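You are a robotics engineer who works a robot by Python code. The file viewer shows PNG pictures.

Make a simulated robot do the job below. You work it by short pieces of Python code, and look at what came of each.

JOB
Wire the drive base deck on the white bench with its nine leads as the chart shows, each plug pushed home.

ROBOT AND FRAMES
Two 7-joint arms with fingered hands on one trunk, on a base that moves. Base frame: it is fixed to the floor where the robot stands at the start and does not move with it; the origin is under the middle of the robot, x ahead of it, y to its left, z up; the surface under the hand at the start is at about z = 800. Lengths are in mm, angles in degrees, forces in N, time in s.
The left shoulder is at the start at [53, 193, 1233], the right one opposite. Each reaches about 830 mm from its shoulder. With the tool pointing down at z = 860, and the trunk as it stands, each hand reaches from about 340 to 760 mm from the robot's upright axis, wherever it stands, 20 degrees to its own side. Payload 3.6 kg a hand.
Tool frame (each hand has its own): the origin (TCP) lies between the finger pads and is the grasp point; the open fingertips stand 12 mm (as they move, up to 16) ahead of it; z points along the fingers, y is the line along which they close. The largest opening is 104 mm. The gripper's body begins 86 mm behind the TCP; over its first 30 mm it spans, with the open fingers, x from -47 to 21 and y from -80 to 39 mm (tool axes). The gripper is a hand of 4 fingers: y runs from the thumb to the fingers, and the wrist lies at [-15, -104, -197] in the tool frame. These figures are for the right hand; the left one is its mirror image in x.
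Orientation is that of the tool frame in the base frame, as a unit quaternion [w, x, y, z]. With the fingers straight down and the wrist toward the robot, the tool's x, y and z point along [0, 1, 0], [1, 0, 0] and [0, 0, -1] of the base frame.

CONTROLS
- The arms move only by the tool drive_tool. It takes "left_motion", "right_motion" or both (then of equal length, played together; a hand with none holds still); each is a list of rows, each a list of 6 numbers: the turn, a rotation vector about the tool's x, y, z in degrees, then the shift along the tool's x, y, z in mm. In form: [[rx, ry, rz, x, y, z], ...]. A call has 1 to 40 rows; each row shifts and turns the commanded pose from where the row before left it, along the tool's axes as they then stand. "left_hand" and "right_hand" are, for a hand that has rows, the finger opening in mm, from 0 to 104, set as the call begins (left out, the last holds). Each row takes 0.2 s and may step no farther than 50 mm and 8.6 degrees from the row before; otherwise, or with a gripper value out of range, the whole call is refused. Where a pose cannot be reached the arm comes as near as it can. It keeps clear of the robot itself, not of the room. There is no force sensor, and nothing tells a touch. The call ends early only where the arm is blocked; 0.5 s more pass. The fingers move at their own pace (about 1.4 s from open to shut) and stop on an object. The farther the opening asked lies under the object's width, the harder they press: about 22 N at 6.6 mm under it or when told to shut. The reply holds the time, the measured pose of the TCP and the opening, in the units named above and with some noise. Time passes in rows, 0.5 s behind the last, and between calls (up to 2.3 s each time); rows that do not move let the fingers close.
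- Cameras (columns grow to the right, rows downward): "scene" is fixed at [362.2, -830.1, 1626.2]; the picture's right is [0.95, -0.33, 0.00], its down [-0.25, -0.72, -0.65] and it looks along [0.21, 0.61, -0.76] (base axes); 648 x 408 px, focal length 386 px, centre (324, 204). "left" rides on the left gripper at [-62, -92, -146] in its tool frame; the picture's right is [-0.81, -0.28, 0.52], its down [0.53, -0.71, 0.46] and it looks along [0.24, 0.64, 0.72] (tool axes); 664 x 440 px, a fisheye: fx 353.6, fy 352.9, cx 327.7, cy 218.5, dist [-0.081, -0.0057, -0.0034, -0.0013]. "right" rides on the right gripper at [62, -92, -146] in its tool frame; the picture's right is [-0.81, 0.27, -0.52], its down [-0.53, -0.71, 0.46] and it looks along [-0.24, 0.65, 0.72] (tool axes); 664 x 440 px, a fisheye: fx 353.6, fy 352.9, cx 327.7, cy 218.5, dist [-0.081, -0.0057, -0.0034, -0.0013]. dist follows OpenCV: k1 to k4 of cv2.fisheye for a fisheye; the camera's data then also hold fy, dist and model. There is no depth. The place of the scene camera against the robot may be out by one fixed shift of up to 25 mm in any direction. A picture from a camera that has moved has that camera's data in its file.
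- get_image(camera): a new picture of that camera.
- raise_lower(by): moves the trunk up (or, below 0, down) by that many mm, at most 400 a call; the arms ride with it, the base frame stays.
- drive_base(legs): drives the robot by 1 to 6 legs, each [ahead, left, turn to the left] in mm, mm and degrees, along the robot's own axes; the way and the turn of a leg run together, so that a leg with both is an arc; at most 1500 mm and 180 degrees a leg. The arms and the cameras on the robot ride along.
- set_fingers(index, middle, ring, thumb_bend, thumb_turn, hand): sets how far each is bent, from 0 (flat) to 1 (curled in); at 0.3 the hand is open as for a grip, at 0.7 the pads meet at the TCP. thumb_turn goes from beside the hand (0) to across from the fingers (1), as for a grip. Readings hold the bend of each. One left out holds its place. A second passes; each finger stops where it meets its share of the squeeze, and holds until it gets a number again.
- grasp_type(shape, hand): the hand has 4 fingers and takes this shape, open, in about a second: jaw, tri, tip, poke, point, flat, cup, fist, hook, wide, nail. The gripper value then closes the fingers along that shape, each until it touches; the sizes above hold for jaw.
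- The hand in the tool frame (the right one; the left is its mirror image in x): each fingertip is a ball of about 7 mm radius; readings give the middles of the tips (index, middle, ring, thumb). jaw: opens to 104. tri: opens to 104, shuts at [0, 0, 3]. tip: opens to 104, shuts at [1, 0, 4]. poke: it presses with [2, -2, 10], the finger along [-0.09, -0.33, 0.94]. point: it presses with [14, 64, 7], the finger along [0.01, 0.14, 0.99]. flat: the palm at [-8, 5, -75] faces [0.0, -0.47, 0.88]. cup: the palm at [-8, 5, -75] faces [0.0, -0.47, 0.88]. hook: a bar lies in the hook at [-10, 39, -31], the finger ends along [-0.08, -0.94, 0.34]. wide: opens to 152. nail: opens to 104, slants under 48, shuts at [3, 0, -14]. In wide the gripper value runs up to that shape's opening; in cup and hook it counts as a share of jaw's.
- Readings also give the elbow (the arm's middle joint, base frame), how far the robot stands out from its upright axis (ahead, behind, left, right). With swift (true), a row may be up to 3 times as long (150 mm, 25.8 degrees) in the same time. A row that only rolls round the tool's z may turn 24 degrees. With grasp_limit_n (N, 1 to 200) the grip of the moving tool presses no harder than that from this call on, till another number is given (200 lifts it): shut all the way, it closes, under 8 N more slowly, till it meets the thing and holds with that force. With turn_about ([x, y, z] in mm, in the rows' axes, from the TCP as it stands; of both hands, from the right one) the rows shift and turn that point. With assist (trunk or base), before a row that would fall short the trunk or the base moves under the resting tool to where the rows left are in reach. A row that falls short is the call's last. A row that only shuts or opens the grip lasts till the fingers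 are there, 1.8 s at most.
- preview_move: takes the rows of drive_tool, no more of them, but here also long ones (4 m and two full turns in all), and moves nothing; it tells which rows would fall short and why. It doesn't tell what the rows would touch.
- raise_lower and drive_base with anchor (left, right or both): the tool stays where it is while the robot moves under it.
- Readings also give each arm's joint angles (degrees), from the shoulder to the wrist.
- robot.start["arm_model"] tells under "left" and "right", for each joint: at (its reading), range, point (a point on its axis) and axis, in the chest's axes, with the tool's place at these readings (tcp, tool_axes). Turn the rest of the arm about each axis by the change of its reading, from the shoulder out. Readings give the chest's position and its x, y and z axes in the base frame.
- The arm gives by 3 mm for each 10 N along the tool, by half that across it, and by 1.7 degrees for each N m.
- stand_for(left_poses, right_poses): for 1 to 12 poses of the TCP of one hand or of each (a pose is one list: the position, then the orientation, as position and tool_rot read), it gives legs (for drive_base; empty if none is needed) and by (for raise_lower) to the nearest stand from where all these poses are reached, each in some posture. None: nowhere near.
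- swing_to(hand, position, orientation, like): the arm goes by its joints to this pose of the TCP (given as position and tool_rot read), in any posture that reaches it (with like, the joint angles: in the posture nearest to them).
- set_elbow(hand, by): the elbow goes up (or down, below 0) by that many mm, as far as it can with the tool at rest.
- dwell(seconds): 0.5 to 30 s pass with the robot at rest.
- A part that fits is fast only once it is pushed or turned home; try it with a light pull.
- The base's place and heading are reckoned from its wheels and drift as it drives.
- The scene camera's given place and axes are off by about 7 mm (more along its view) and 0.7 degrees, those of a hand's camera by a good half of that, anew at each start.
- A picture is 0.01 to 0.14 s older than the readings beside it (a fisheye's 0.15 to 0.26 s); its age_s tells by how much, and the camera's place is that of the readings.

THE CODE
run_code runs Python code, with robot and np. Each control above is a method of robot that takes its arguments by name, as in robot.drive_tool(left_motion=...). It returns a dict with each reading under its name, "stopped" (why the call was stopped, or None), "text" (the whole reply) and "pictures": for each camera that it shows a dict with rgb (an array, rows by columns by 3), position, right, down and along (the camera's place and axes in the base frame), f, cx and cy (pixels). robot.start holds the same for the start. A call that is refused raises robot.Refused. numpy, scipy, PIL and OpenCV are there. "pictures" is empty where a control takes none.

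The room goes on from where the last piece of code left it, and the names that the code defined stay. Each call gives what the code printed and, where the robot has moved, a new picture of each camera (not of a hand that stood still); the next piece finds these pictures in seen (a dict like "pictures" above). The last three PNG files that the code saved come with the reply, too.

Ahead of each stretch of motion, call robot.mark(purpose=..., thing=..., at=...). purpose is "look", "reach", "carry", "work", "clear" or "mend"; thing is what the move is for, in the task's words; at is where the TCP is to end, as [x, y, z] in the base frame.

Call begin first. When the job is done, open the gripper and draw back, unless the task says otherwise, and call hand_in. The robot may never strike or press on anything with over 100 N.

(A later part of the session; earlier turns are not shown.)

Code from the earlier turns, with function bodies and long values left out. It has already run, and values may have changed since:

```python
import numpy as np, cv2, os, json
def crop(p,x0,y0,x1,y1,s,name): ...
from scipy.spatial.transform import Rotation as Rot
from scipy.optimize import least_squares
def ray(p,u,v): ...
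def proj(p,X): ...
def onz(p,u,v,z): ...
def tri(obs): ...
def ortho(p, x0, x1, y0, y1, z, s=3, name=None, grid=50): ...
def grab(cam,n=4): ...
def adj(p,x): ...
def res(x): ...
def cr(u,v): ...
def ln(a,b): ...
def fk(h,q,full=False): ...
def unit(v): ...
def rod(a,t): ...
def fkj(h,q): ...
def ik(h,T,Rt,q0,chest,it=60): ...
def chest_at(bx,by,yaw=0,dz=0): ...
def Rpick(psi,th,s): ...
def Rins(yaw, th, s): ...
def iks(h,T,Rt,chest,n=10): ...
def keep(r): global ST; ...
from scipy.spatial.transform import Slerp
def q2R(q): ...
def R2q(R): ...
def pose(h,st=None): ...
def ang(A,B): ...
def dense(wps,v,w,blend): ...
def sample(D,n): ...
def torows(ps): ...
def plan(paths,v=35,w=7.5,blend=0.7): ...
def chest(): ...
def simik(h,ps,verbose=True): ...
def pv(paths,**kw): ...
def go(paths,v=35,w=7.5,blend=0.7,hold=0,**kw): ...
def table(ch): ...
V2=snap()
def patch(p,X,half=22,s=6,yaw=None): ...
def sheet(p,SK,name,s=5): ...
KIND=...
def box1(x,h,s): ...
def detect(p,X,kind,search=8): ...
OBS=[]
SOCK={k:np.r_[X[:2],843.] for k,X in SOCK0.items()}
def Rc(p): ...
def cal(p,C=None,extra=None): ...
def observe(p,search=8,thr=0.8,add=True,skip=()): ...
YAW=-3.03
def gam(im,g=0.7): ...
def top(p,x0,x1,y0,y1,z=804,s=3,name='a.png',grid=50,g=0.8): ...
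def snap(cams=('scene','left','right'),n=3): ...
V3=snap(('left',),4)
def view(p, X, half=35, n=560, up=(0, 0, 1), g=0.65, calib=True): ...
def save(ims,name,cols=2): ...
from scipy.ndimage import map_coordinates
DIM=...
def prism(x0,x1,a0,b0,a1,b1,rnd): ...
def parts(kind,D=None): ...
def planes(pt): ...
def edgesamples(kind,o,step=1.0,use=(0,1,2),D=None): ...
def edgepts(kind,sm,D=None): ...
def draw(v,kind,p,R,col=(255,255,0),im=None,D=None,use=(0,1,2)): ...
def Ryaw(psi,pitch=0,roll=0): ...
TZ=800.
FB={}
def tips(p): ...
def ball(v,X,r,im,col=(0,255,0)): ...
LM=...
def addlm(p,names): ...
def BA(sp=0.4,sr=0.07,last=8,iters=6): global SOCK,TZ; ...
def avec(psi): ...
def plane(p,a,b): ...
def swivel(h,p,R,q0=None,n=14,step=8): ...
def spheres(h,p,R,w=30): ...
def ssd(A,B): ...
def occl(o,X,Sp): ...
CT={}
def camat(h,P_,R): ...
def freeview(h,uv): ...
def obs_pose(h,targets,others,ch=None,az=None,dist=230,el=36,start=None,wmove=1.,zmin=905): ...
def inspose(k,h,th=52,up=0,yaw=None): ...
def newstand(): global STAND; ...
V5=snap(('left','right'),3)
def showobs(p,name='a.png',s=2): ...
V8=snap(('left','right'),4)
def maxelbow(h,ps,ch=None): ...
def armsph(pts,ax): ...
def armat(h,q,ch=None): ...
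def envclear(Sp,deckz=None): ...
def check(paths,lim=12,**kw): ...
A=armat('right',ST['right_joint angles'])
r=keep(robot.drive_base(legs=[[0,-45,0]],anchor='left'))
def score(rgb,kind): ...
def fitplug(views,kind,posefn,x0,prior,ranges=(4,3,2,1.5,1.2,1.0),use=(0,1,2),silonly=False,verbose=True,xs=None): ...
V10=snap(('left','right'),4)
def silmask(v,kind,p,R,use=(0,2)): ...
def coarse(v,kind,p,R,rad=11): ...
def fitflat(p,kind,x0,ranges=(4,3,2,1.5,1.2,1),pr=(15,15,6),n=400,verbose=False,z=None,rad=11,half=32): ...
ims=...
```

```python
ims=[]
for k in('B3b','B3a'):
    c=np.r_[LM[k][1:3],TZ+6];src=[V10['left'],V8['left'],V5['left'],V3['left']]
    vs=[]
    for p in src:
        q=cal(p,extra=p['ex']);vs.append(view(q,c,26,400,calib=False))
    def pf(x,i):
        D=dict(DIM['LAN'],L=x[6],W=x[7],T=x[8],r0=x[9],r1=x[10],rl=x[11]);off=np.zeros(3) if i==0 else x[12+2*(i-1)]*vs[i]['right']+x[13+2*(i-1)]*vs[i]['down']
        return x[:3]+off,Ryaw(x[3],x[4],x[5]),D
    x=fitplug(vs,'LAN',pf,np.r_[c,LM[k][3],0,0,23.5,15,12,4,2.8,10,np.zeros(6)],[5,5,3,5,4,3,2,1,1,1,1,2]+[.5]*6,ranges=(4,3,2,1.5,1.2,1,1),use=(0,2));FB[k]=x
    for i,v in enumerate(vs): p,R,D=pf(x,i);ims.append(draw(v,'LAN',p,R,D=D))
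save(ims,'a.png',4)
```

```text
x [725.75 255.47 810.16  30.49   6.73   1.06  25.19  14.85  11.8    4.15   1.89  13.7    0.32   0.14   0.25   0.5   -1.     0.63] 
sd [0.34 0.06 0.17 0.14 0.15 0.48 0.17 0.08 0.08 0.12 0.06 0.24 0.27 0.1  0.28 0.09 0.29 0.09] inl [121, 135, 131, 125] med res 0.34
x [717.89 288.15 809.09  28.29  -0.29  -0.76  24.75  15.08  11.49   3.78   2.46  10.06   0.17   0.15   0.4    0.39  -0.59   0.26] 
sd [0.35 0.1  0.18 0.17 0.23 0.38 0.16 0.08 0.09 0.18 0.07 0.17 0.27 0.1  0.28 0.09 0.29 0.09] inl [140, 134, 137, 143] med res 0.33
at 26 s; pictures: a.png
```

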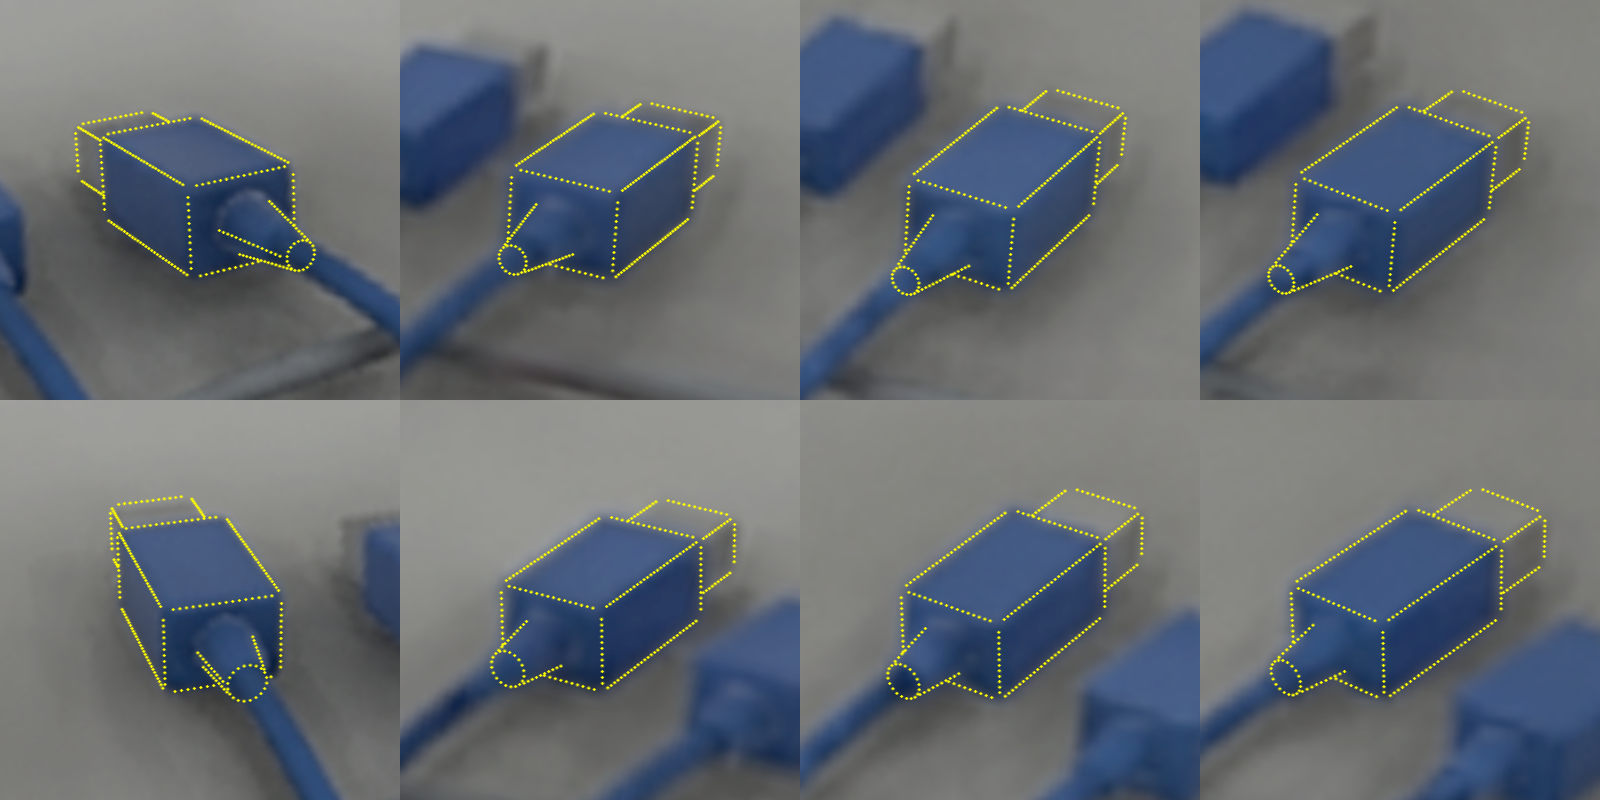

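```python
DIM['LAN'].update(L=25,W=15,T=11.6,r0=3.9,r1=2.4,rl=10);DIM['DC'].update(L=25)
del V10['left']['lm']['B3b']
def pickpose(h,c,psi,th=52,back=3,zball=None,opt=1):
    s=(1 if h=='right' else -1)*(1 if opt==1 else -1);R=Rpick(psi,th,s);g=np.array(c,float)-back*avec(psi);g[2]=zball if zball else TZ+7.6
    return g-R@[0,0,3.5],R
pk=pickpose('left',[725.7,255.5,0],30.5,zball=811.0);print(pk[0])
robot.mark(purpose='reach',thing='blue LAN lead, first plug',at=pk[0].tolist())
wp={'left':[(pk[0]+[0,0,19],pk[1])]}
if check(wp,v=10):
    r=go(wp,v=10,hold=3,left_hand=20);print(ST['stands out'],ST['left_fingertips'])
```

```text
[720.74 252.58 813.15]
left max err 0.3 q end [ 58.  71. -69.  60.   7.  24.   4.] elbow [ 319.  183. 1130.] wrist [542. 268. 965.]
  clear {'left': 94, 'door': 19, 'back': 166, 'chart': 192, 'poster': 708, 'bench': 17, 'deck': 124} q6 max 24 worst elbow y 192
rows 6 between arms 329
left at [720.4 252.3 832.9] err [-0.34 -0.28  0.75] 0.21 deg w 19.9 q [ 58.  71. -69.  60.   7.  24.   4.] elbow [318.6, 183.3, 1129.3]
[560.0, 260.0, 627.0, 415.0] [[-0.2, 17.6, 3.7], [8.6, -4.2, -47.0], [25.2, -6.8, -54.9], [-0.1, -17.7, 2.6]]
at 28 s; pictures: scene, left
```

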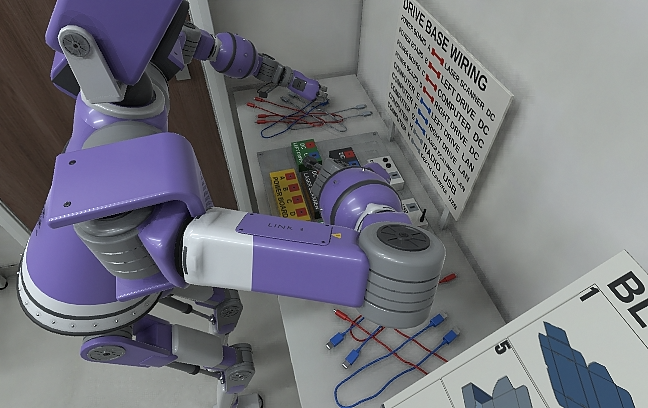

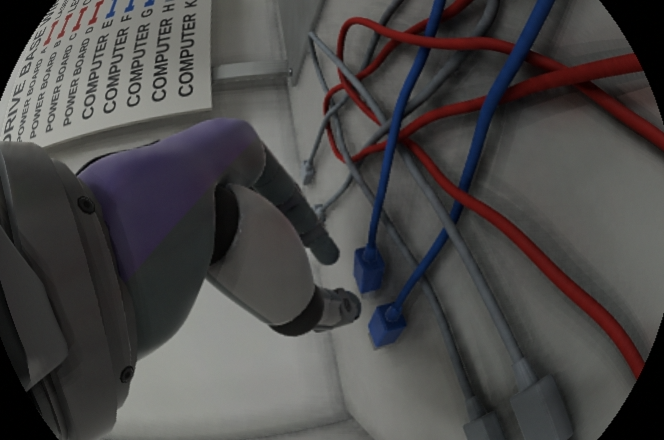

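```python
V11=snap(('left','right'),4)
def fit6(ps,kind,c,R0,pr=(4,4,3,6,6,4),half=30,n=450,ranges=(4,3,2,1.5,1.2,1),use=(0,2),verbose=True):
    vs=[view(cal(p,extra=p.get('ex')),c,half,n,calib=False) for p in ps]
    pf=lambda x,i:(np.asarray(c)+x[:3],R0@Ryaw(*x[3:]),None)
    x=fitplug(vs,kind,pf,np.zeros(6),pr,ranges=ranges,use=use,verbose=verbose);p_,R_,_=pf(x,0)
    return p_,R_,vs,[draw(v,kind,p_,R_) for v in vs]
c,Rp,vs,ims=fit6([V11['left'],V10['left']],'LAN',[725.7,255.5,810.2],Ryaw(30.5,6.7),half=40,n=600);print(c,Rot.from_matrix(Rp).as_euler('ZYX',degrees=True))
for X in tips(V11['left'])[::3]: ball(vs[0],X,7,ims[0]);print(Rp.T@(X-c),X)
v=view(V11['right'],[720,252,825],60,600);im=draw(v,'LAN',c,Rp)
for X in tips(V11['left'])[::3]: ball(v,X,7,im)
save(ims+[im],'a.png',3)
```

```text
x [ 0.41 -0.52 -0.54  2.56 -1.59 -0.4 ] 
sd [0.31 0.05 0.13 0.29 0.18 0.45] inl [103, 110] med res 0.33
[726.11 254.98 809.66] [33.07  5.1  -0.1 ]
[ -6.13 -16.88  20.31] [731.7  238.52 830.47]
[-5.32 18.41 21.21] [713.18 268.58 831.23]
at 28 s; pictures: a.png
```

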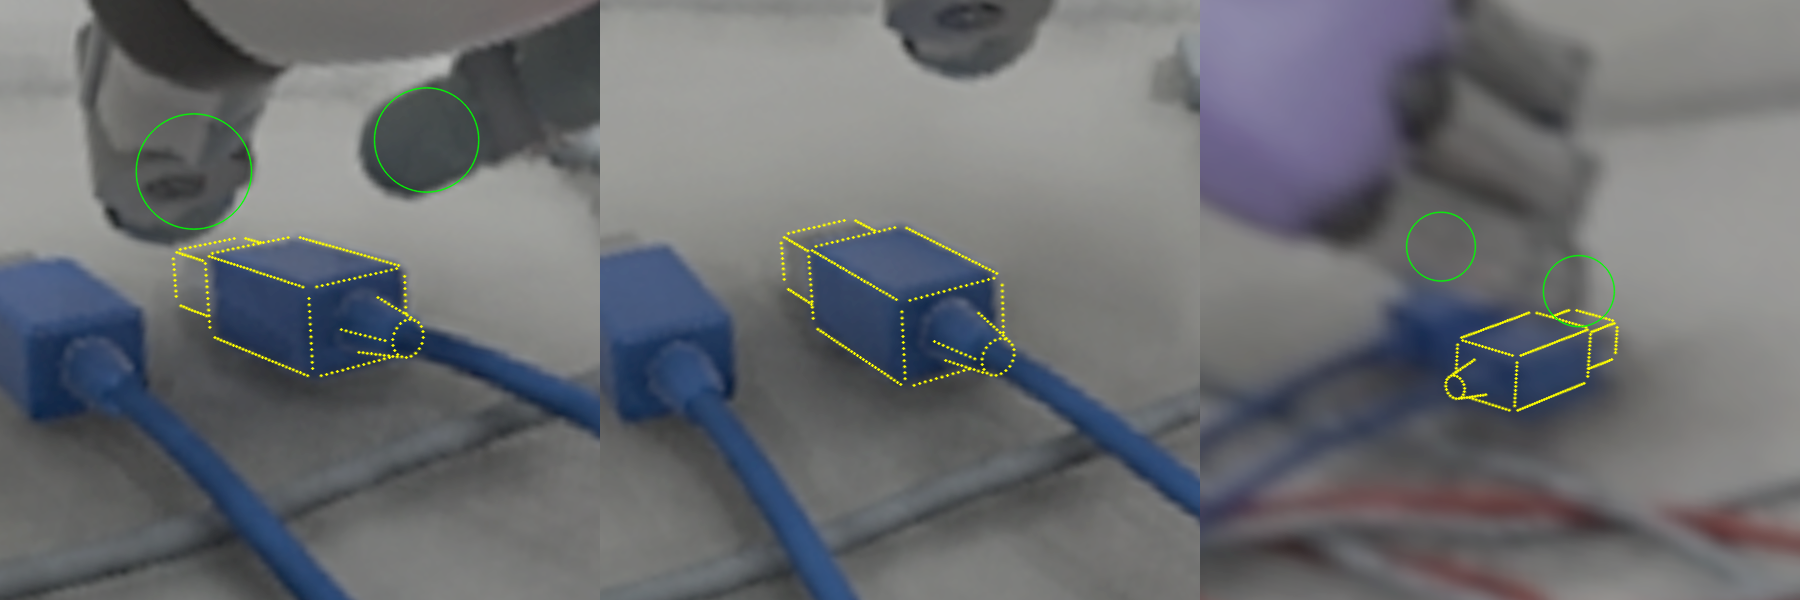

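```python
pk=pickpose('left',[725.9,255.1,0],31.5,zball=810.8)
wp={'left':[(pk[0]-[0,0,.5],pk[1])]}
if check(wp,v=8):
    r=go(wp,v=8,hold=1)
    print([t.round(1) for t in tips(dict(cam='left',st=ST))[::3]],ST['left_fingertips'])
    Va=snap(('left',),2)
    if not r['stopped'] and abs(ST['left_position'][2]-pk[0][2])<1.5:
        r=keep(robot.drive_tool(left_motion=[[0]*6],left_hand=0));print(r['text'])
```

```text
left max err 0.2 q end [ 56.  67. -67.  56.   9.  24.   2.] elbow [ 325.  175. 1115.] wrist [542. 265. 946.]
  clear {'left': 94, 'door': 19, 'back': 169, 'chart': 211, 'poster': 704, 'bench': -3, 'deck': 135} q6 max 24 worst elbow y 185
rows 5 between arms 324
left at [721.2 252.7 812.1] err [ 0.21  0.61 -0.35] 0.31 deg w 20.2 q [ 56.  68. -67.  57.   9.  24.   2.] elbow [324.5, 175.0, 1115.0]
[array([732.8, 239.2, 809.7]), array([713.6, 268.8, 810.4])] [[-0.2, 17.6, 3.7], [8.6, -4.2, -47.0], [25.2, -6.8, -54.9], [-0.1, -17.7, 2.6]]
t: 30.7
left_position: [721.2, 252.8, 812.1]
left_tool_rot: [-0.12, 0.864, 0.246, 0.423]
left_gripper_width: 12.3
left_shape: tip
left_bend: [0.65, 0.97, 0.99, 0.66, 1.0]
left_fingertips: [[-0.6, 12.9, 4.5], [8.9, -3.6, -52.8], [24.9, -6.7, -61.3], [-0.1, -10.8, 1.4]]
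left_joint angles: [55.5, 67.5, -66.8, 56.6, 8.9, 23.7, 1.8]
left_elbow: [324.5, 175.0, 1115.0]
right_position: [646.7, -284.6, 930.1]
right_tool_rot: [-0.027, 0.576, 0.807, 0.129]
right_gripper_width: 104.1
right_shape: tip
right_bend: [0.3, 0.93, 0.95, 0.3, 0.97]
right_fingertips: [[0.2, 58.3, 1.8], [-9.6, -3.9, -46.4], [-24.7, -6.3, -54.6], [-0.4, -59.8, 2.6]]
right_joint angles: [-66.5, 146.5, 62.0, 121.3, 21.1, -52.6, 104.7]
right_elbow: [504.1, -639.9, 1221.5]
left joints allow a turn about the tool's z of: [210.0, -360.0]
trunk travel left (down, up): [-458.0, 79.0]
robot x, y, heading: [181.4, -296.4, -0.2]
stands out: [559.0, 260.0, 625.0, 415.0]
chest position: [214.6, -294.3, 1237.1]
chest axes: [[0.9257, -0.0047, -0.3782], [0.005, 1.0, 0.0], [0.3782, -0.0019, 0.9257]]
at 31 s; pictures: scene, left
```

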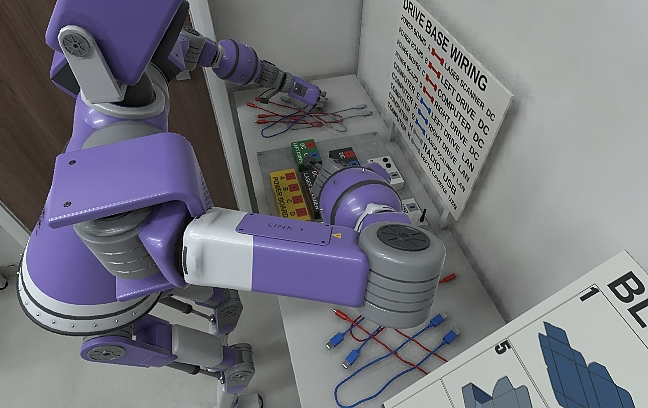

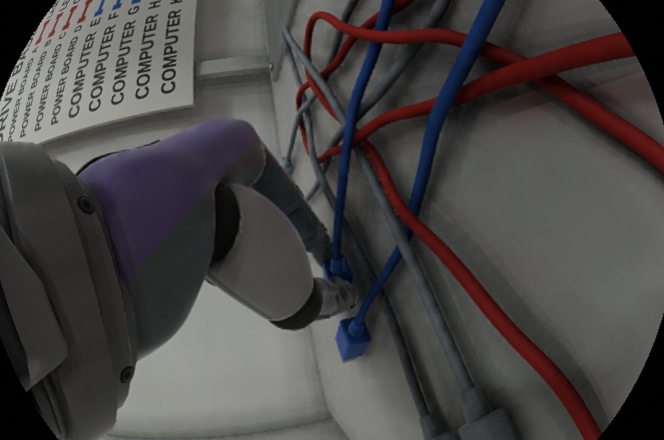

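```python
V12=snap(('left','right'),4)
ims=[]
for p in (Va['left'],V12['left']):
    v=view(p,[723,253,811],35,600,g=.5);im=v['rgb'].copy()
    for X in tips(p)[::3]: ball(v,X,7,im)
    ims.append(im)
ims.append(view(V12['right'],[723,253,815],50,600,g=.6))
save(ims,'a.png',3)
```

```text
at 31 s; pictures: a.png
```

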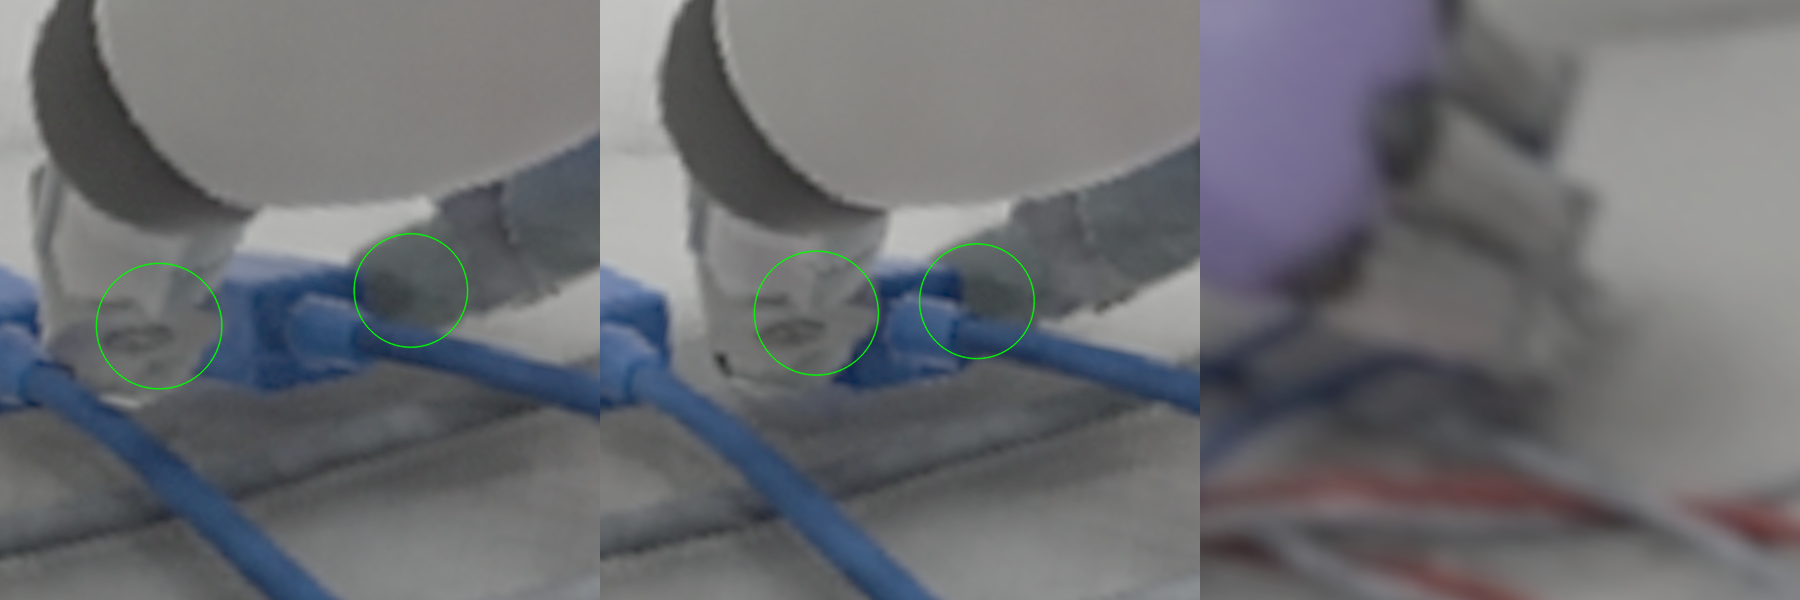

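```python
def slerp(A,B,t): return Slerp([0,1],Rot.from_matrix([A,B]))(t).as_matrix()
def hoverpose(k,h,th,up,yaw=None,grip=27.5,opt=1):
    s=(1 if h=='right' else -1)*(1 if opt==1 else -1);R=Rins(YAW if yaw is None else yaw,th,s);return SOCK[k]+[0,0,grip+up]-R@[0,0,3.],R
p0,R0=pose('left');hv=hoverpose('E','left',58,22)
wp={'left':[(p0+[-3,-8,35],R0),([705,150,915],slerp(R0,hv[1],.3)),([697,-30,930],slerp(R0,hv[1],.85)),hv]}
robot.mark(purpose='carry',thing='blue LAN plug to COMPUTER E',at=hv[0].tolist())
if check(wp,v=24):
    r=go(wp,v=24,hold=1);print(ST['stands out'],ST['left_fingertips'])
```

```text
left max err 10.2 q end [ 126.   56. -145.  101.  -32.   -3.  170.] elbow [ 424.  147. 1252.] wrist [ 597.   30. 1052.]
  clear {'left': 99, 'door': 23, 'back': 151, 'chart': 107, 'poster': 632, 'bench': 0, 'deck': 36} q6 max 24 worst elbow y 205
rows 20 between arms 157
left at [695.9 -93.4 894.1] err [0.93 0.82 0.28] 0.40 deg w 11.7 q [  41.   -0.   25.  102. -147.   94.  172.] elbow [358.4, -90.1, 943.3]
[561.0, 260.0, 384.0, 415.0] [[-0.6, 12.9, 4.5], [8.4, -1.2, -59.1], [25.2, -3.9, -65.7], [-0.1, -10.8, 1.4]]
at 38 s; pictures: scene, left
```

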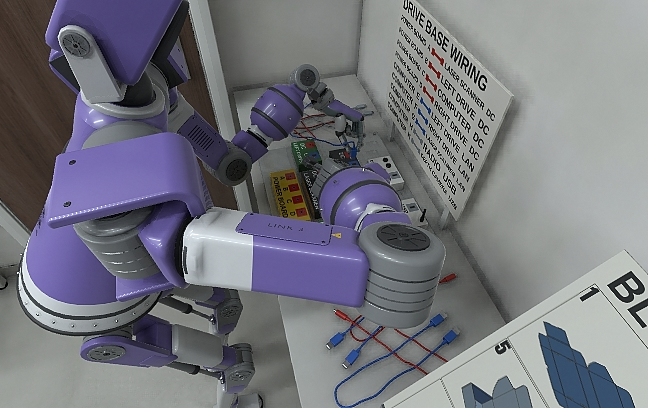

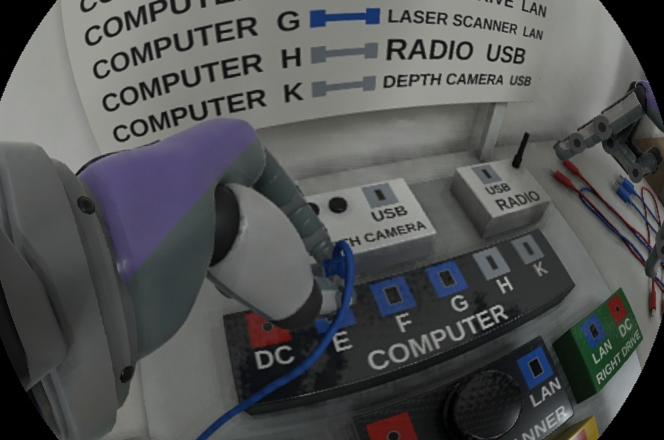

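```python
V13=snap(('left','right','scene'),4)
print(observe(V13['left'],6,thr=.8).keys());print(observe(V13['right'],6,thr=.8).keys())
BA(last=2)
showobs(V13['right'],'b.png')
P_,R=pose('left');g=P_+R@[0,0,3.]
vs=[view(cal(p,extra=p['ex']),g-[0,0,15],45,700,calib=False) for p in (V13['left'],V13['right'])]
save(vs,'a.png')
```

```text
dict_keys(['LSLAN', 'F', 'G', 'H', 'K', 'RDLAN', 'RDDC', 'DEP', 'RAD'])
dict_keys(['B', 'D', 'LSLAN', 'LDLAN', 'E', 'F', 'G', 'H', 'K', 'DEP'])
left [-0.05  0.15 -0.04 -2.32  5.36 -4.01] sd [0.06 0.07 0.06 0.56 0.64 0.56]
right [ 0.21 -0.22  0.22  0.64  2.53  6.51] sd [0.05 0.06 0.06 0.75 0.69 0.6 ]
scene [ -0.2   -0.49   0.2   -8.69   9.34 -28.64] sd [0.09 0.1  0.09 1.97 1.82 2.06]
{0: array([-1.39,  3.75, -0.09]), 1: array([-2.16,  3.82, -0.04]), 2: array([0.25, 3.61, 0.08]), 3: array([0.14, 4.66, 0.21])} z 839.99 +-0.68  TZ 801.90 +-0.73 E [696.81 -95.91 839.99] [0.81 0.56]
13 left n=9+0 rms 0.07 0.00 [-0.03 -0.02  0.01 -0.23 -0.39 -0.17]
14 right n=10+0 rms 0.08 0.00 [ 0.08 -0.04  0.07  0.01  1.19  0.79]
at 38 s; pictures: b.png, a.png
```

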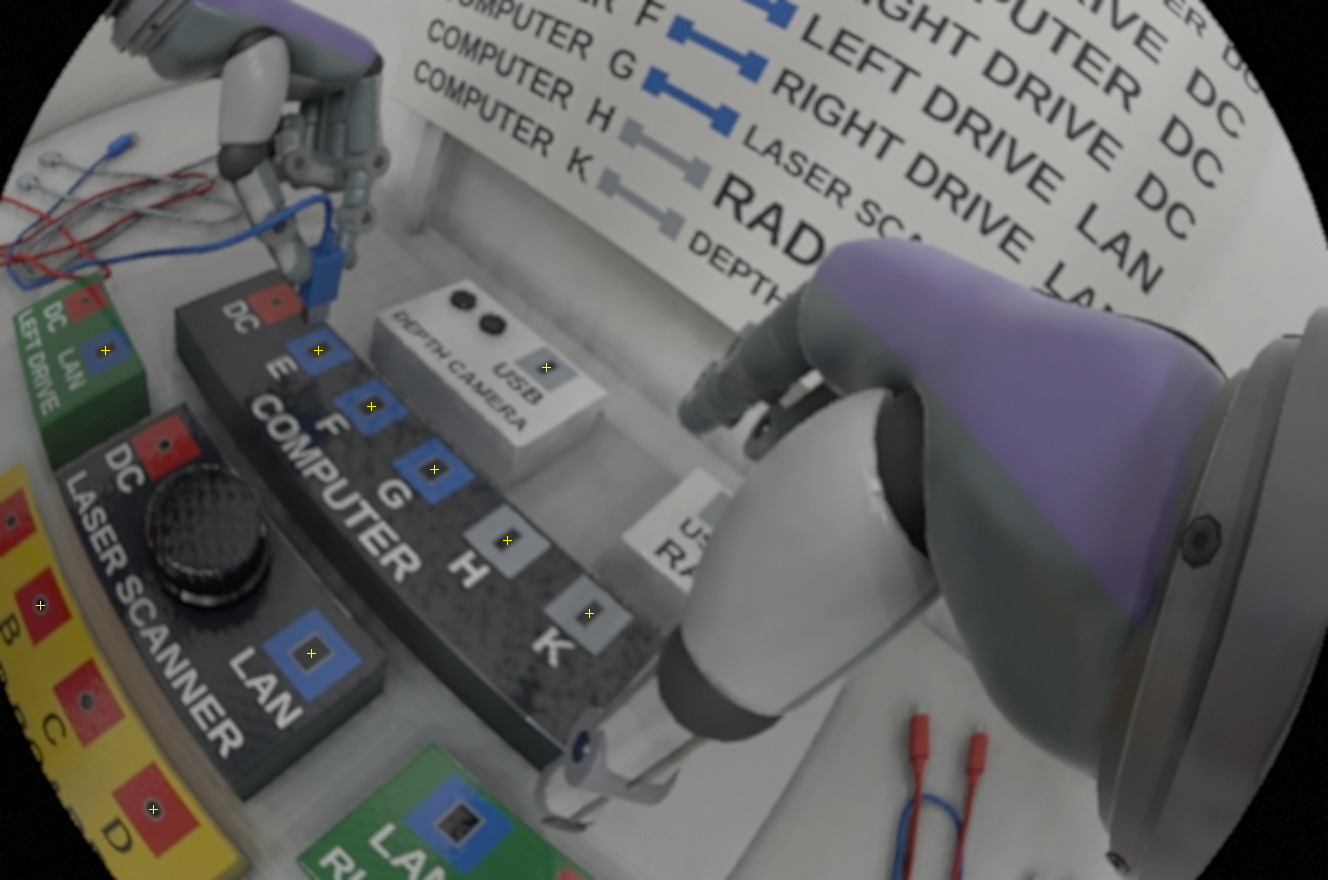

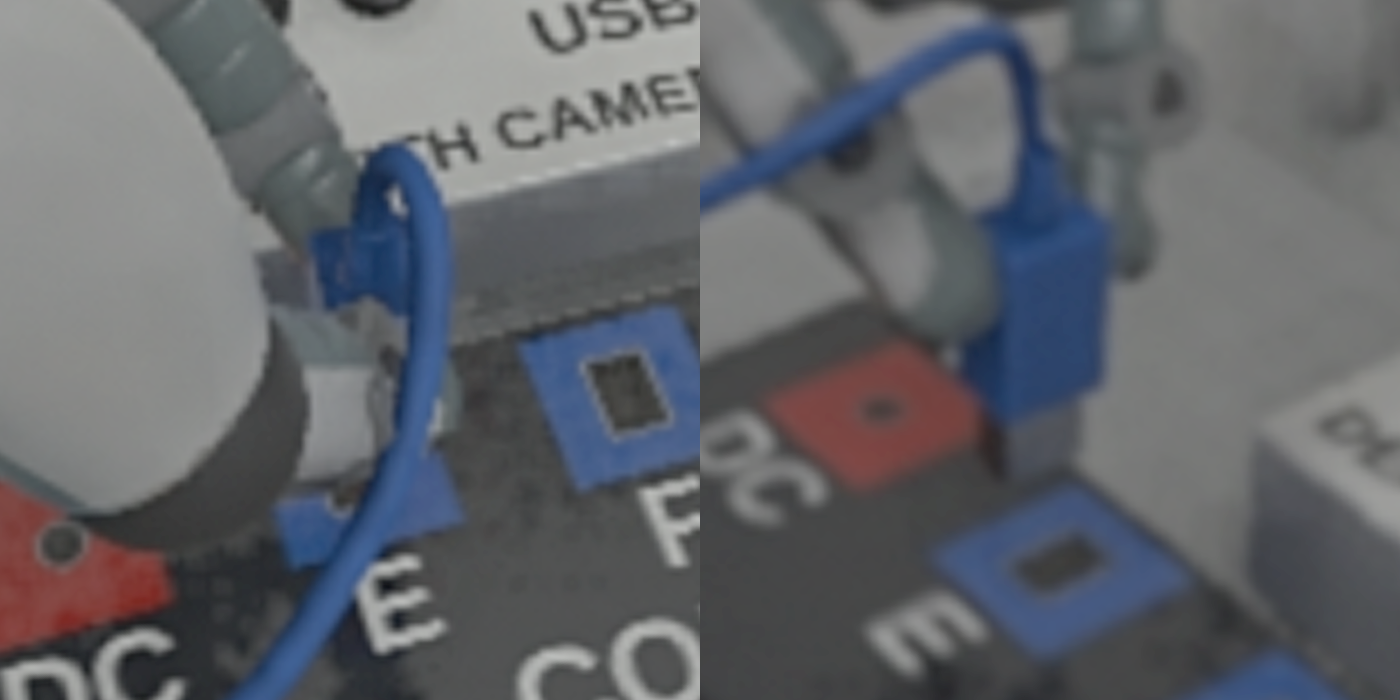

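```python
def pnp(p,sp=1.5,sr=.25):
    ks=list(p['obs']);X=np.array([SOCK[k] for k in ks]);U=np.array([p['obs'][k] for k in ks])
    if not ks: return cal(p)
    f=lambda x:np.r_[(proj(cal(p,extra=x),X)-U).ravel()/.12,x[:3]/sr,x[3:]/sp]
    o=least_squares(f,np.zeros(6),loss='soft_l1');p['pnp']=o.x;print(p['cam'],len(ks),'pnp',o.x,'rms %.2f'%(.12*np.sqrt(np.mean(o.fun[:-6]**2))));return cal(p,extra=o.x)
def fingersph(h,st):
    P_,R=pose(h,st);f=np.array(st[h+'_fingertips']);ix,th=f[0],f[3]
    L=[np.r_[th+[0,-1.5,0],8.5],np.r_[th+[0,-6,-7],10],np.r_[th+[0,-12,-14],11.5],np.r_[th+[0,-19,-26],11],np.r_[th+[0,-27,-45],16],np.r_[th+[0,-32,-65],19],np.r_[ix+[0,2,0],7],np.r_[ix+[0,10,-6],8]]
    L=np.array(L);return np.c_[P_+L[:,:3]@R.T,L[:,3]]
def setmask(v,Sp,c,extra=None):
    m=np.zeros(v['rgb'].shape[:2],np.uint8);L=np.linalg.norm(c-v['position'])
    for s in Sp:
        d=np.linalg.norm(s[:3]-v['position'])
        if d<L+1: u=proj(v,s[:3]);cv2.circle(m,(int(u[0]),int(u[1])),int(s[3]*v['f']/d),1,-1)
    v['mask']=m
def Rdown(yaw):
    y=np.array([np.cos(np.radians(yaw)),np.sin(np.radians(yaw)),0]);x=np.array([0,0,-1.]);return np.c_[x,y,np.cross(x,y)]
def showfit(v,kind,c,R,sock=None):
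    im=v['rgb'].copy()
    if 'mask' in v: cv2.drawContours(im,cv2.findContours(v['mask'],cv2.RETR_LIST,cv2.CHAIN_APPROX_NONE)[0],-1,(0,140,0),1)
    draw(v,kind,c,R,im=im)
    for u,w in zip(*v.get('tg',([],[]))):
        if w>.3: cv2.circle(im,(int(u[0]),int(u[1])),1,(255,0,255),-1)
    if sock is not None:
        u=proj(v,sock);cv2.drawMarker(im,(int(u[0]+.5),int(u[1]+.5)),(0,255,255),cv2.MARKER_CROSS,12,1)
    return im
def held(h,V,k,G0,pr=(4,1.2,3,6,10,6),name='a.png',ranges=(6,5,4,3,2,1.5,1.2,1),ownw=.7,cams=None,Gs=None):
    # G0=(c,R) plug pose in the tool frame; returns the refined one and the tip error in the deck frame
    kind=KIND[k];o='right' if h=='left' else 'left';st=V[h]['st'];P_,R=pose(h,st);cams=cams or (h,o)
    Q={c:pnp(V[c]) for c in set(cams)|{h}}
    # the tool as seen from the deck (through its own camera)
    ex=V[h].get('pnp',np.zeros(6));cp=cal(V[h])['position'];dR=Rot.from_rotvec(np.radians(ex[:3])).as_matrix();Pv=cp+ex[3:]+dR@(P_-cp);Rv=dR@R
    c0=Pv+Rv@G0[0];R0=Rv@G0[1];Sp=fingersph(h,st);Sp[:,:3]+=Pv-P_;vs=[]
    for c in cams:
        v=view(Q[c],c0+R0[:,0]*8,36,640,calib=False);setmask(v,Sp,c0);v['use']=(0,2) if c==h else (0,1,2);v['wt']=ownw if c==h else 1;vs.append(v)
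    pf=lambda x,i:(c0+R0@x[:3],R0@Ryaw(*x[3:]),None)
    xs=np.zeros(6)
    if Gs is None and o in cams:
        v=vs[cams.index(o)];u=coarse(v,kind,c0,R0,6);d=ray(v,*u);xs[:3]=R0.T@(v['position']+d*np.linalg.norm(c0-v['position'])-c0)
    x=fitplug(vs,kind,pf,np.zeros(6),pr,ranges=ranges,xs=xs);c,Rp,_=pf(x,0)
    save([showfit(v,kind,c,Rp,SOCK[k]) for v in vs],name,len(vs))
    tip=c+Rp[:,0]*(DIM[kind]['L']/2+DIM[kind]['l']);G=(Rv.T@(c-Pv),Rv.T@Rp);a=Rp[:,0]
    print('tip-socket',tip-SOCK[k],'lean x,y deg',np.degrees(a[:2]),'yaw %.1f'%((np.degrees(np.arctan2(Rp[1,1],Rp[0,1]))-YAW+90)%180-90),'| G',G[0],'axis',G[1][:,0],'vis-kin',Pv-P_)
    return dict(G=G,c=c,R=Rp,tip=tip,vs=vs,off=Pv-P_,dR=dR)
def G_nom(h,th,back=3,opt=1):
    s=(1 if h=='right' else -1)*(1 if opt==1 else -1);R=Rins(0,th,s);Gr=R.T@Rdown(0);return np.array([0,.8,3.])+back*Gr[:,0],Gr
M=held('left',V13,'E',G_nom('left',58,3.5))
```

```text
right 10 pnp [-0.01 -0.03  0.07  0.01  1.5   1.06] rms 0.06
left 9 pnp [-0.04 -0.08  0.04 -0.53 -0.46 -0.34] rms 0.06
x [ 2.74 -3.65  0.11  0.06  3.19  6.57] 
sd [0.14 0.12 0.13 0.32 0.41 0.88] inl [26, 129] med res 0.34
tip-socket [-4.13  1.68 20.71] lean x,y deg [0.08 2.94] yaw -6.8 | G [ 3.22 -2.85  8.35] axis [0.58 0.   0.82] vis-kin [-0.28 -0.51 -0.17]
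at 38 s; pictures: a.png
```

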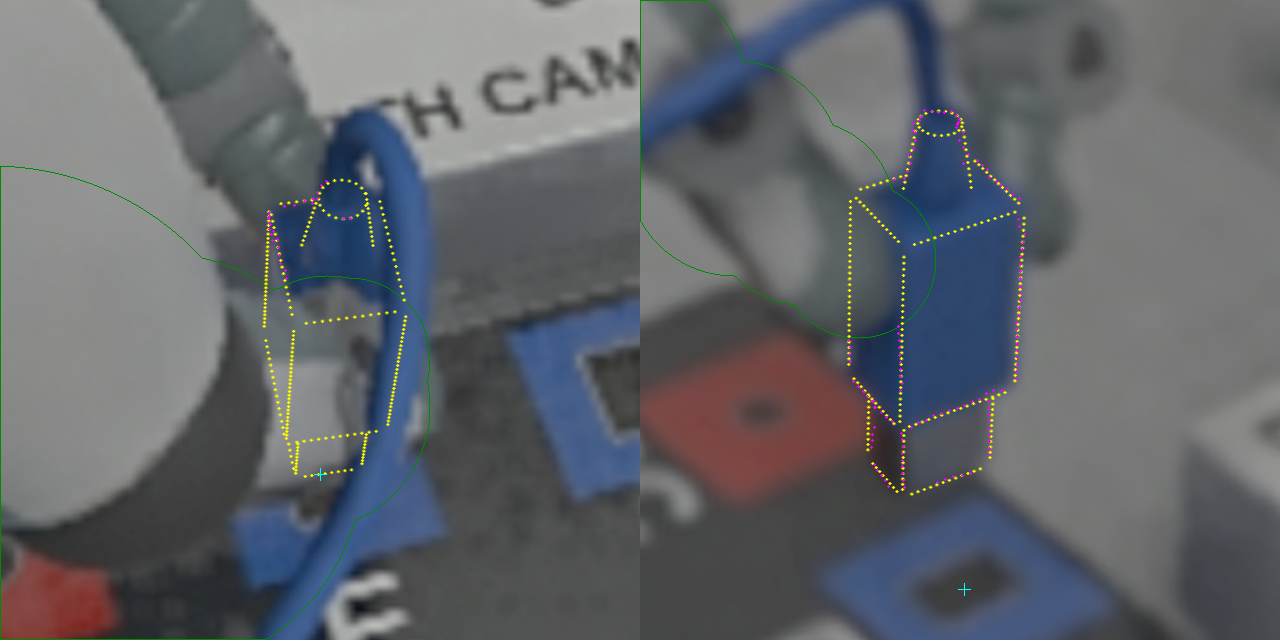

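```python
def aim(h,M,k,up,yaw=None,dxy=(0,0)):
    kind=KIND[k];P_,R=pose(h)
    if kind=='DC':
        a=M['R'][:,0];ax=np.cross(a,[0,0,-1.]);dR=Rot.from_rotvec(unit(ax)*np.arcsin(np.linalg.norm(ax))).as_matrix()
    else:
        Rd=Rdown(YAW if yaw is None else yaw)
        if Rd[:,1]@M['R'][:,1]<0: Rd=Rdown(YAW+180)
        dR=Rd@M['R'].T
    return SOCK[k]+[dxy[0],dxy[1],up]+dR@(P_+M['off']-M['tip'])-M['off'],dR@R
tgt=aim('left',M,'E',3);print(tgt[0]-pose('left')[0],ang(tgt[1],pose('left')[1]))
robot.mark(purpose='carry',thing='blue LAN plug to COMPUTER E',at=tgt[0].tolist())
wp={'left':[tgt]}
if check(wp,v=8,w=3):
    r=go(wp,v=8,w=3,hold=1);print(ST['stands out'],ST['left_fingertips'])
```

```text
[  3.92   0.36 -17.77] 7.384960812968444
left max err 0.3 q end [  41.   -7.   32.  101. -152.   91.  170.] elbow [ 358. -127.  943.] wrist [ 588.   26. 1029.]
  clear {'left': 330, 'door': 290, 'back': 150, 'chart': 106, 'poster': 509, 'bench': 62, 'deck': 19} q6 max 95 worst elbow y 172
rows 5 between arms 133
left at [698.4 -93.6 876.3] err [-1.42 -0.56 -0.03] 0.34 deg w 11.7 q [  40.   -5.   29.  102. -150.   90.  172.] elbow [350.8, -117.3, 937.0]
[559.0, 260.0, 382.0, 415.0] [[-1.1, 12.7, 2.9], [8.4, -1.2, -59.1], [25.2, -3.9, -65.7], [-0.1, -10.8, 1.4]]
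at 39 s; pictures: scene, left
```

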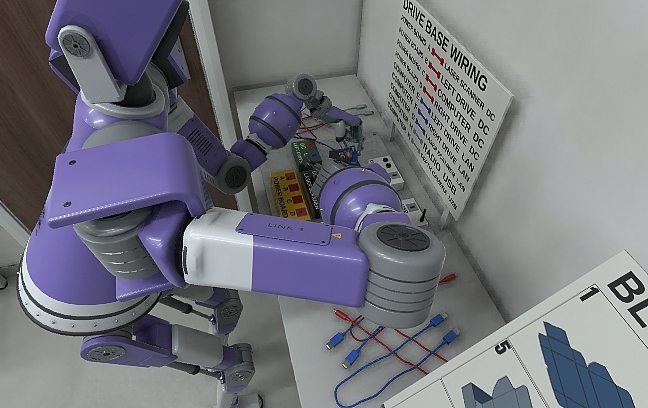

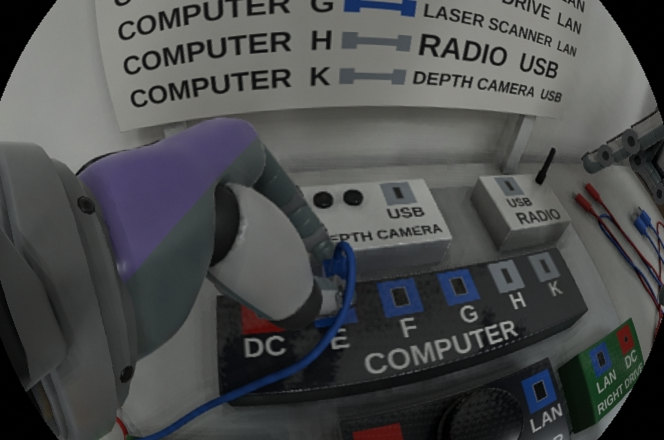

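```python
def look2(skip=()):
    V=snap(('left','right'),4)
    for c in V: observe(V[c],5,thr=.8,add=False,skip=skip)
    return V
V14=look2(('E',));M=held('left',V14,'E',M['G'],pr=(1.5,1.5,1.5,4,4,4),ranges=(3,2,1.5,1.2,1,1),Gs=1)
save([view(cal(V14['right'],extra=V14['right']['pnp']),SOCK['E']+[0,0,22],60,900,calib=False)],'b.png',1)
```

```text
right 9 pnp [-0.03 -0.04  0.1   0.16  1.69  1.54] rms 0.07
left 9 pnp [-0.04 -0.05  0.08 -0.9   0.65 -0.73] rms 0.06
x [-2.68  1.31 -0.14  0.46 -0.84 -2.94] 
sd [0.15 0.12 0.13 0.37 0.46 0.93] inl [31, 119] med res 0.28
tip-socket [-0.39  0.49  5.2 ] lean x,y deg [ 0.36 -0.54] yaw 2.9 | G [ 1.66 -1.54  6.17] axis [0.56 0.01 0.83] vis-kin [-0.72  0.67 -0.61]
at 39 s; pictures: a.png, b.png
```

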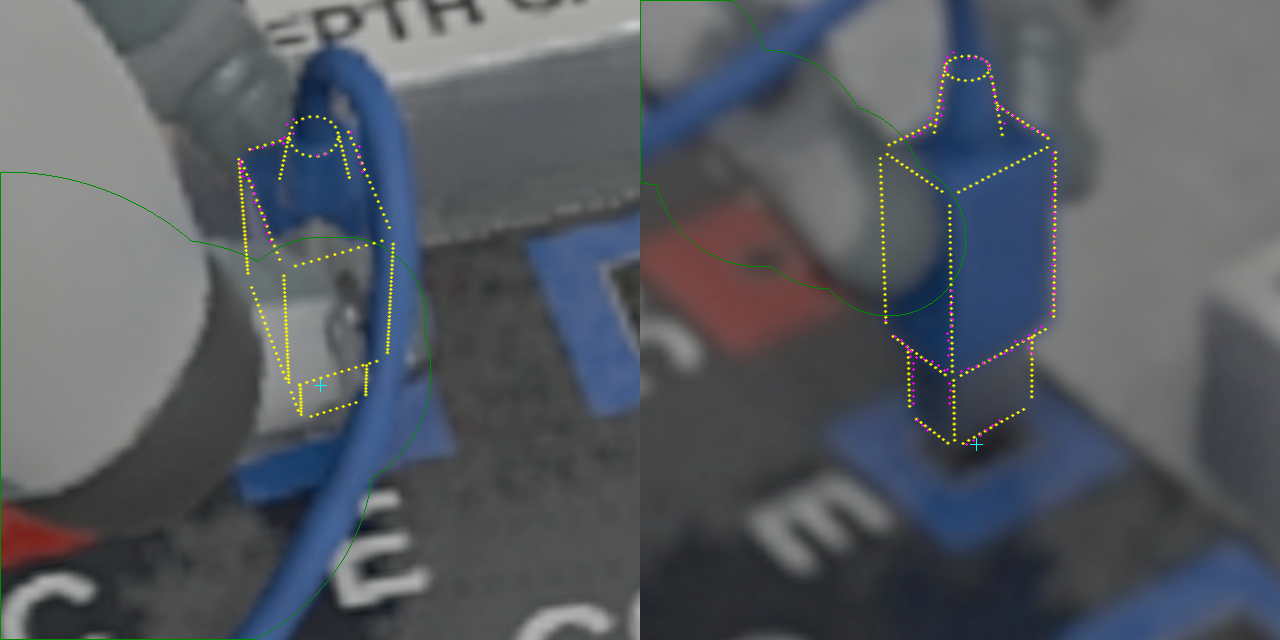

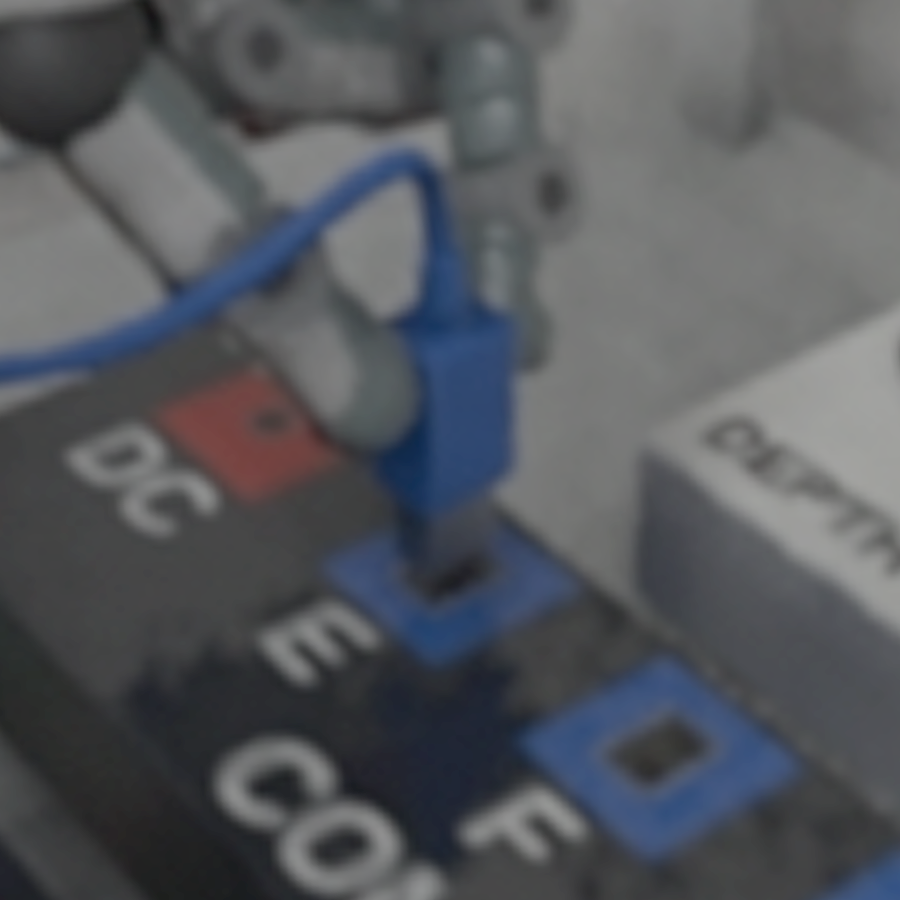

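```python
def cr2(p,box=(300,220,380,330),s=6): x0,y0,x1,y1=box;return cv2.resize(gam(p['rgb'][y0:y1,x0:x1],.55),None,fx=s,fy=s,interpolation=cv2.INTER_CUBIC)
ims=[cr2(V['left']) for V in (V12,V13,V14)]
for im in ims:
    for y in range(0,660,60):
        for x in range(0,480,60): cv2.circle(im,(x,y),1,(255,255,0),-1)
save(ims,'a.png',3)
for V in (V12,V13,V14): print(V['left']['st']['t'],V['left']['st']['left_bend'],V['left']['st']['left_fingertips'],V['left']['age_s'])
```

```text
30.7 [0.65, 0.97, 0.99, 0.66, 1.0] [[-0.6, 12.9, 4.5], [8.9, -3.6, -52.8], [24.9, -6.7, -61.3], [-0.1, -10.8, 1.4]] 0.2
37.3 [0.66, 1.0, 1.0, 0.66, 1.0] [[-0.6, 12.9, 4.5], [8.4, -1.2, -59.1], [25.2, -3.9, -65.7], [-0.1, -10.8, 1.4]] 0.193
38.8 [0.66, 1.0, 1.0, 0.66, 1.0] [[-1.1, 12.7, 2.9], [8.4, -1.2, -59.1], [25.2, -3.9, -65.7], [-0.1, -10.8, 1.4]] 0.196
at 39 s; pictures: a.png
```

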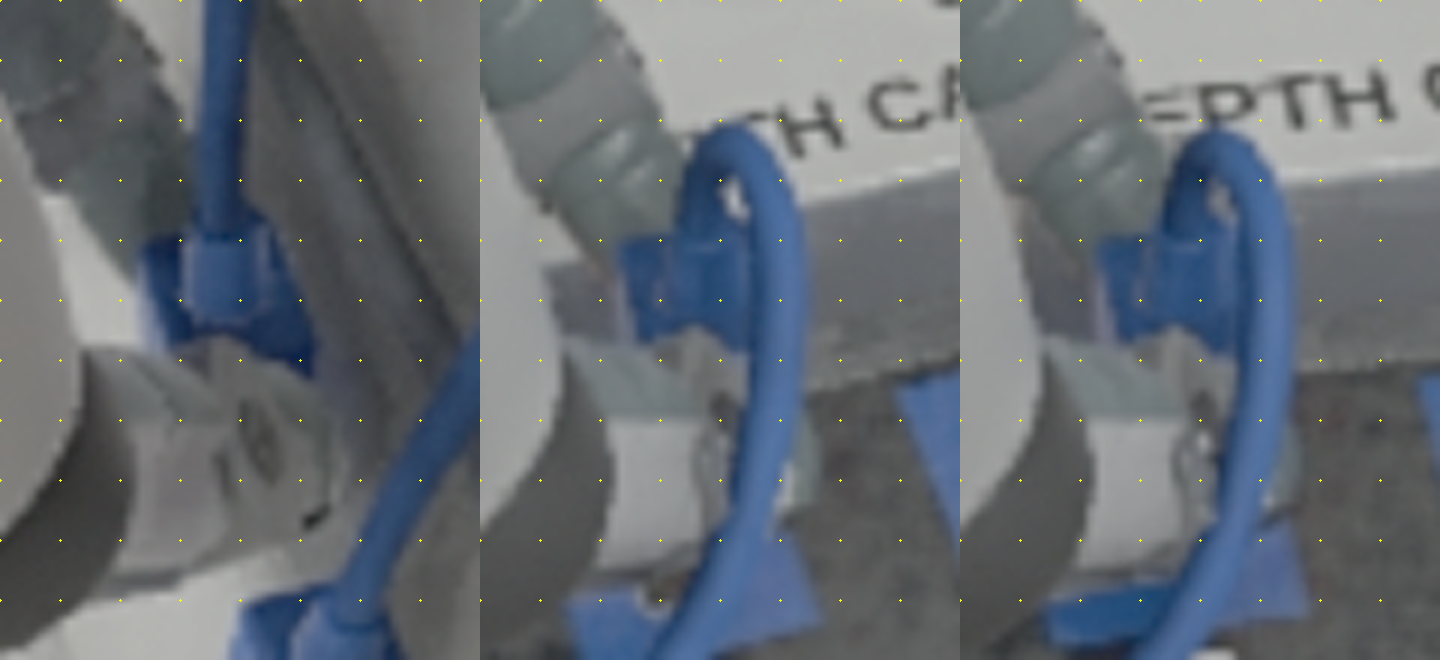

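```python
def camtool(p):
    h=p['cam'];R=Rc(p)@CT[h][1].T;return p['position']-R@CT[h][0],R
for nm,V in dict(V3=V3,V5=V5,V8=V8,V10=V10,V11=V11,V12=V12,V13=V13,V14=V14).items():
    for h in('left','right'):
        if h in V:
            a=camtool(V[h]);b=pose(h,V[h]['st']);print(nm,h,a[0],a[0]-b[0],'%.2f'%ang(a[1],b[1]),V[h]['sd'])
print(CT['left'][0],CT['right'][0])
```

```text
V3 left [642.89 193.71 945.21] [ 1.99 -1.09  1.61] 0.19 [0. 0. 0.]
V5 left [649.36 198.7  936.28] [ 0.16 -0.8   1.18] 0.36 [0. 0. 0.]
V5 right [ 576.4  -499.6  1034.16] [-0.6  -0.7  -0.14] 0.10 [0. 0. 0.]
V8 left [664.57 143.41 921.41] [ 0.47 -3.09  2.31] 0.24 [0. 0. 0.]
V8 right [ 646.08 -242.11  932.61] [-1.12 -0.51  1.81] 0.09 [0. 0. 0.]
V10 left [720.81 222.84 855.76] [-1.29 -2.76  1.06] 0.24 [0. 0. 0.]
V10 right [ 646.6  -284.77  931.63] [-0.3  -1.17  1.83] 0.09 [0. 0. 0.]
V11 left [718.82 250.08 833.09] [-1.58 -2.22  0.19] 0.21 [0. 0. 0.]
V11 right [ 646.5  -285.4   930.24] [-0.1  -0.8   0.14] 0.08 [0. 0. 0.]
V12 left [719.66 250.9  812.6 ] [-1.54 -1.9   0.5 ] 0.14 [0. 0. 0.]
V12 right [ 646.6  -285.4   930.24] [-0.1  -0.8   0.14] 0.08 [0. 0. 0.]
V13 left [696.17 -92.82 895.73] [0.27 0.58 1.63] 0.28 [0. 0. 0.]
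V13 right [ 646.59 -285.31  930.13] [-0.01 -0.61  0.13] 0.08 [0. 0. 0.]
V14 left [700.53 -92.71 879.51] [2.13 0.89 3.21] 0.08 [0. 0. 0.]
V14 right [ 646.57 -285.43  930.11] [-0.13 -0.73  0.21] 0.08 [0. 0. 0.]
[ -61.63  -94.47 -144.62] [  62.17  -92.69 -145.5 ]
at 39 s; pictures: none, as the robot has not moved
```

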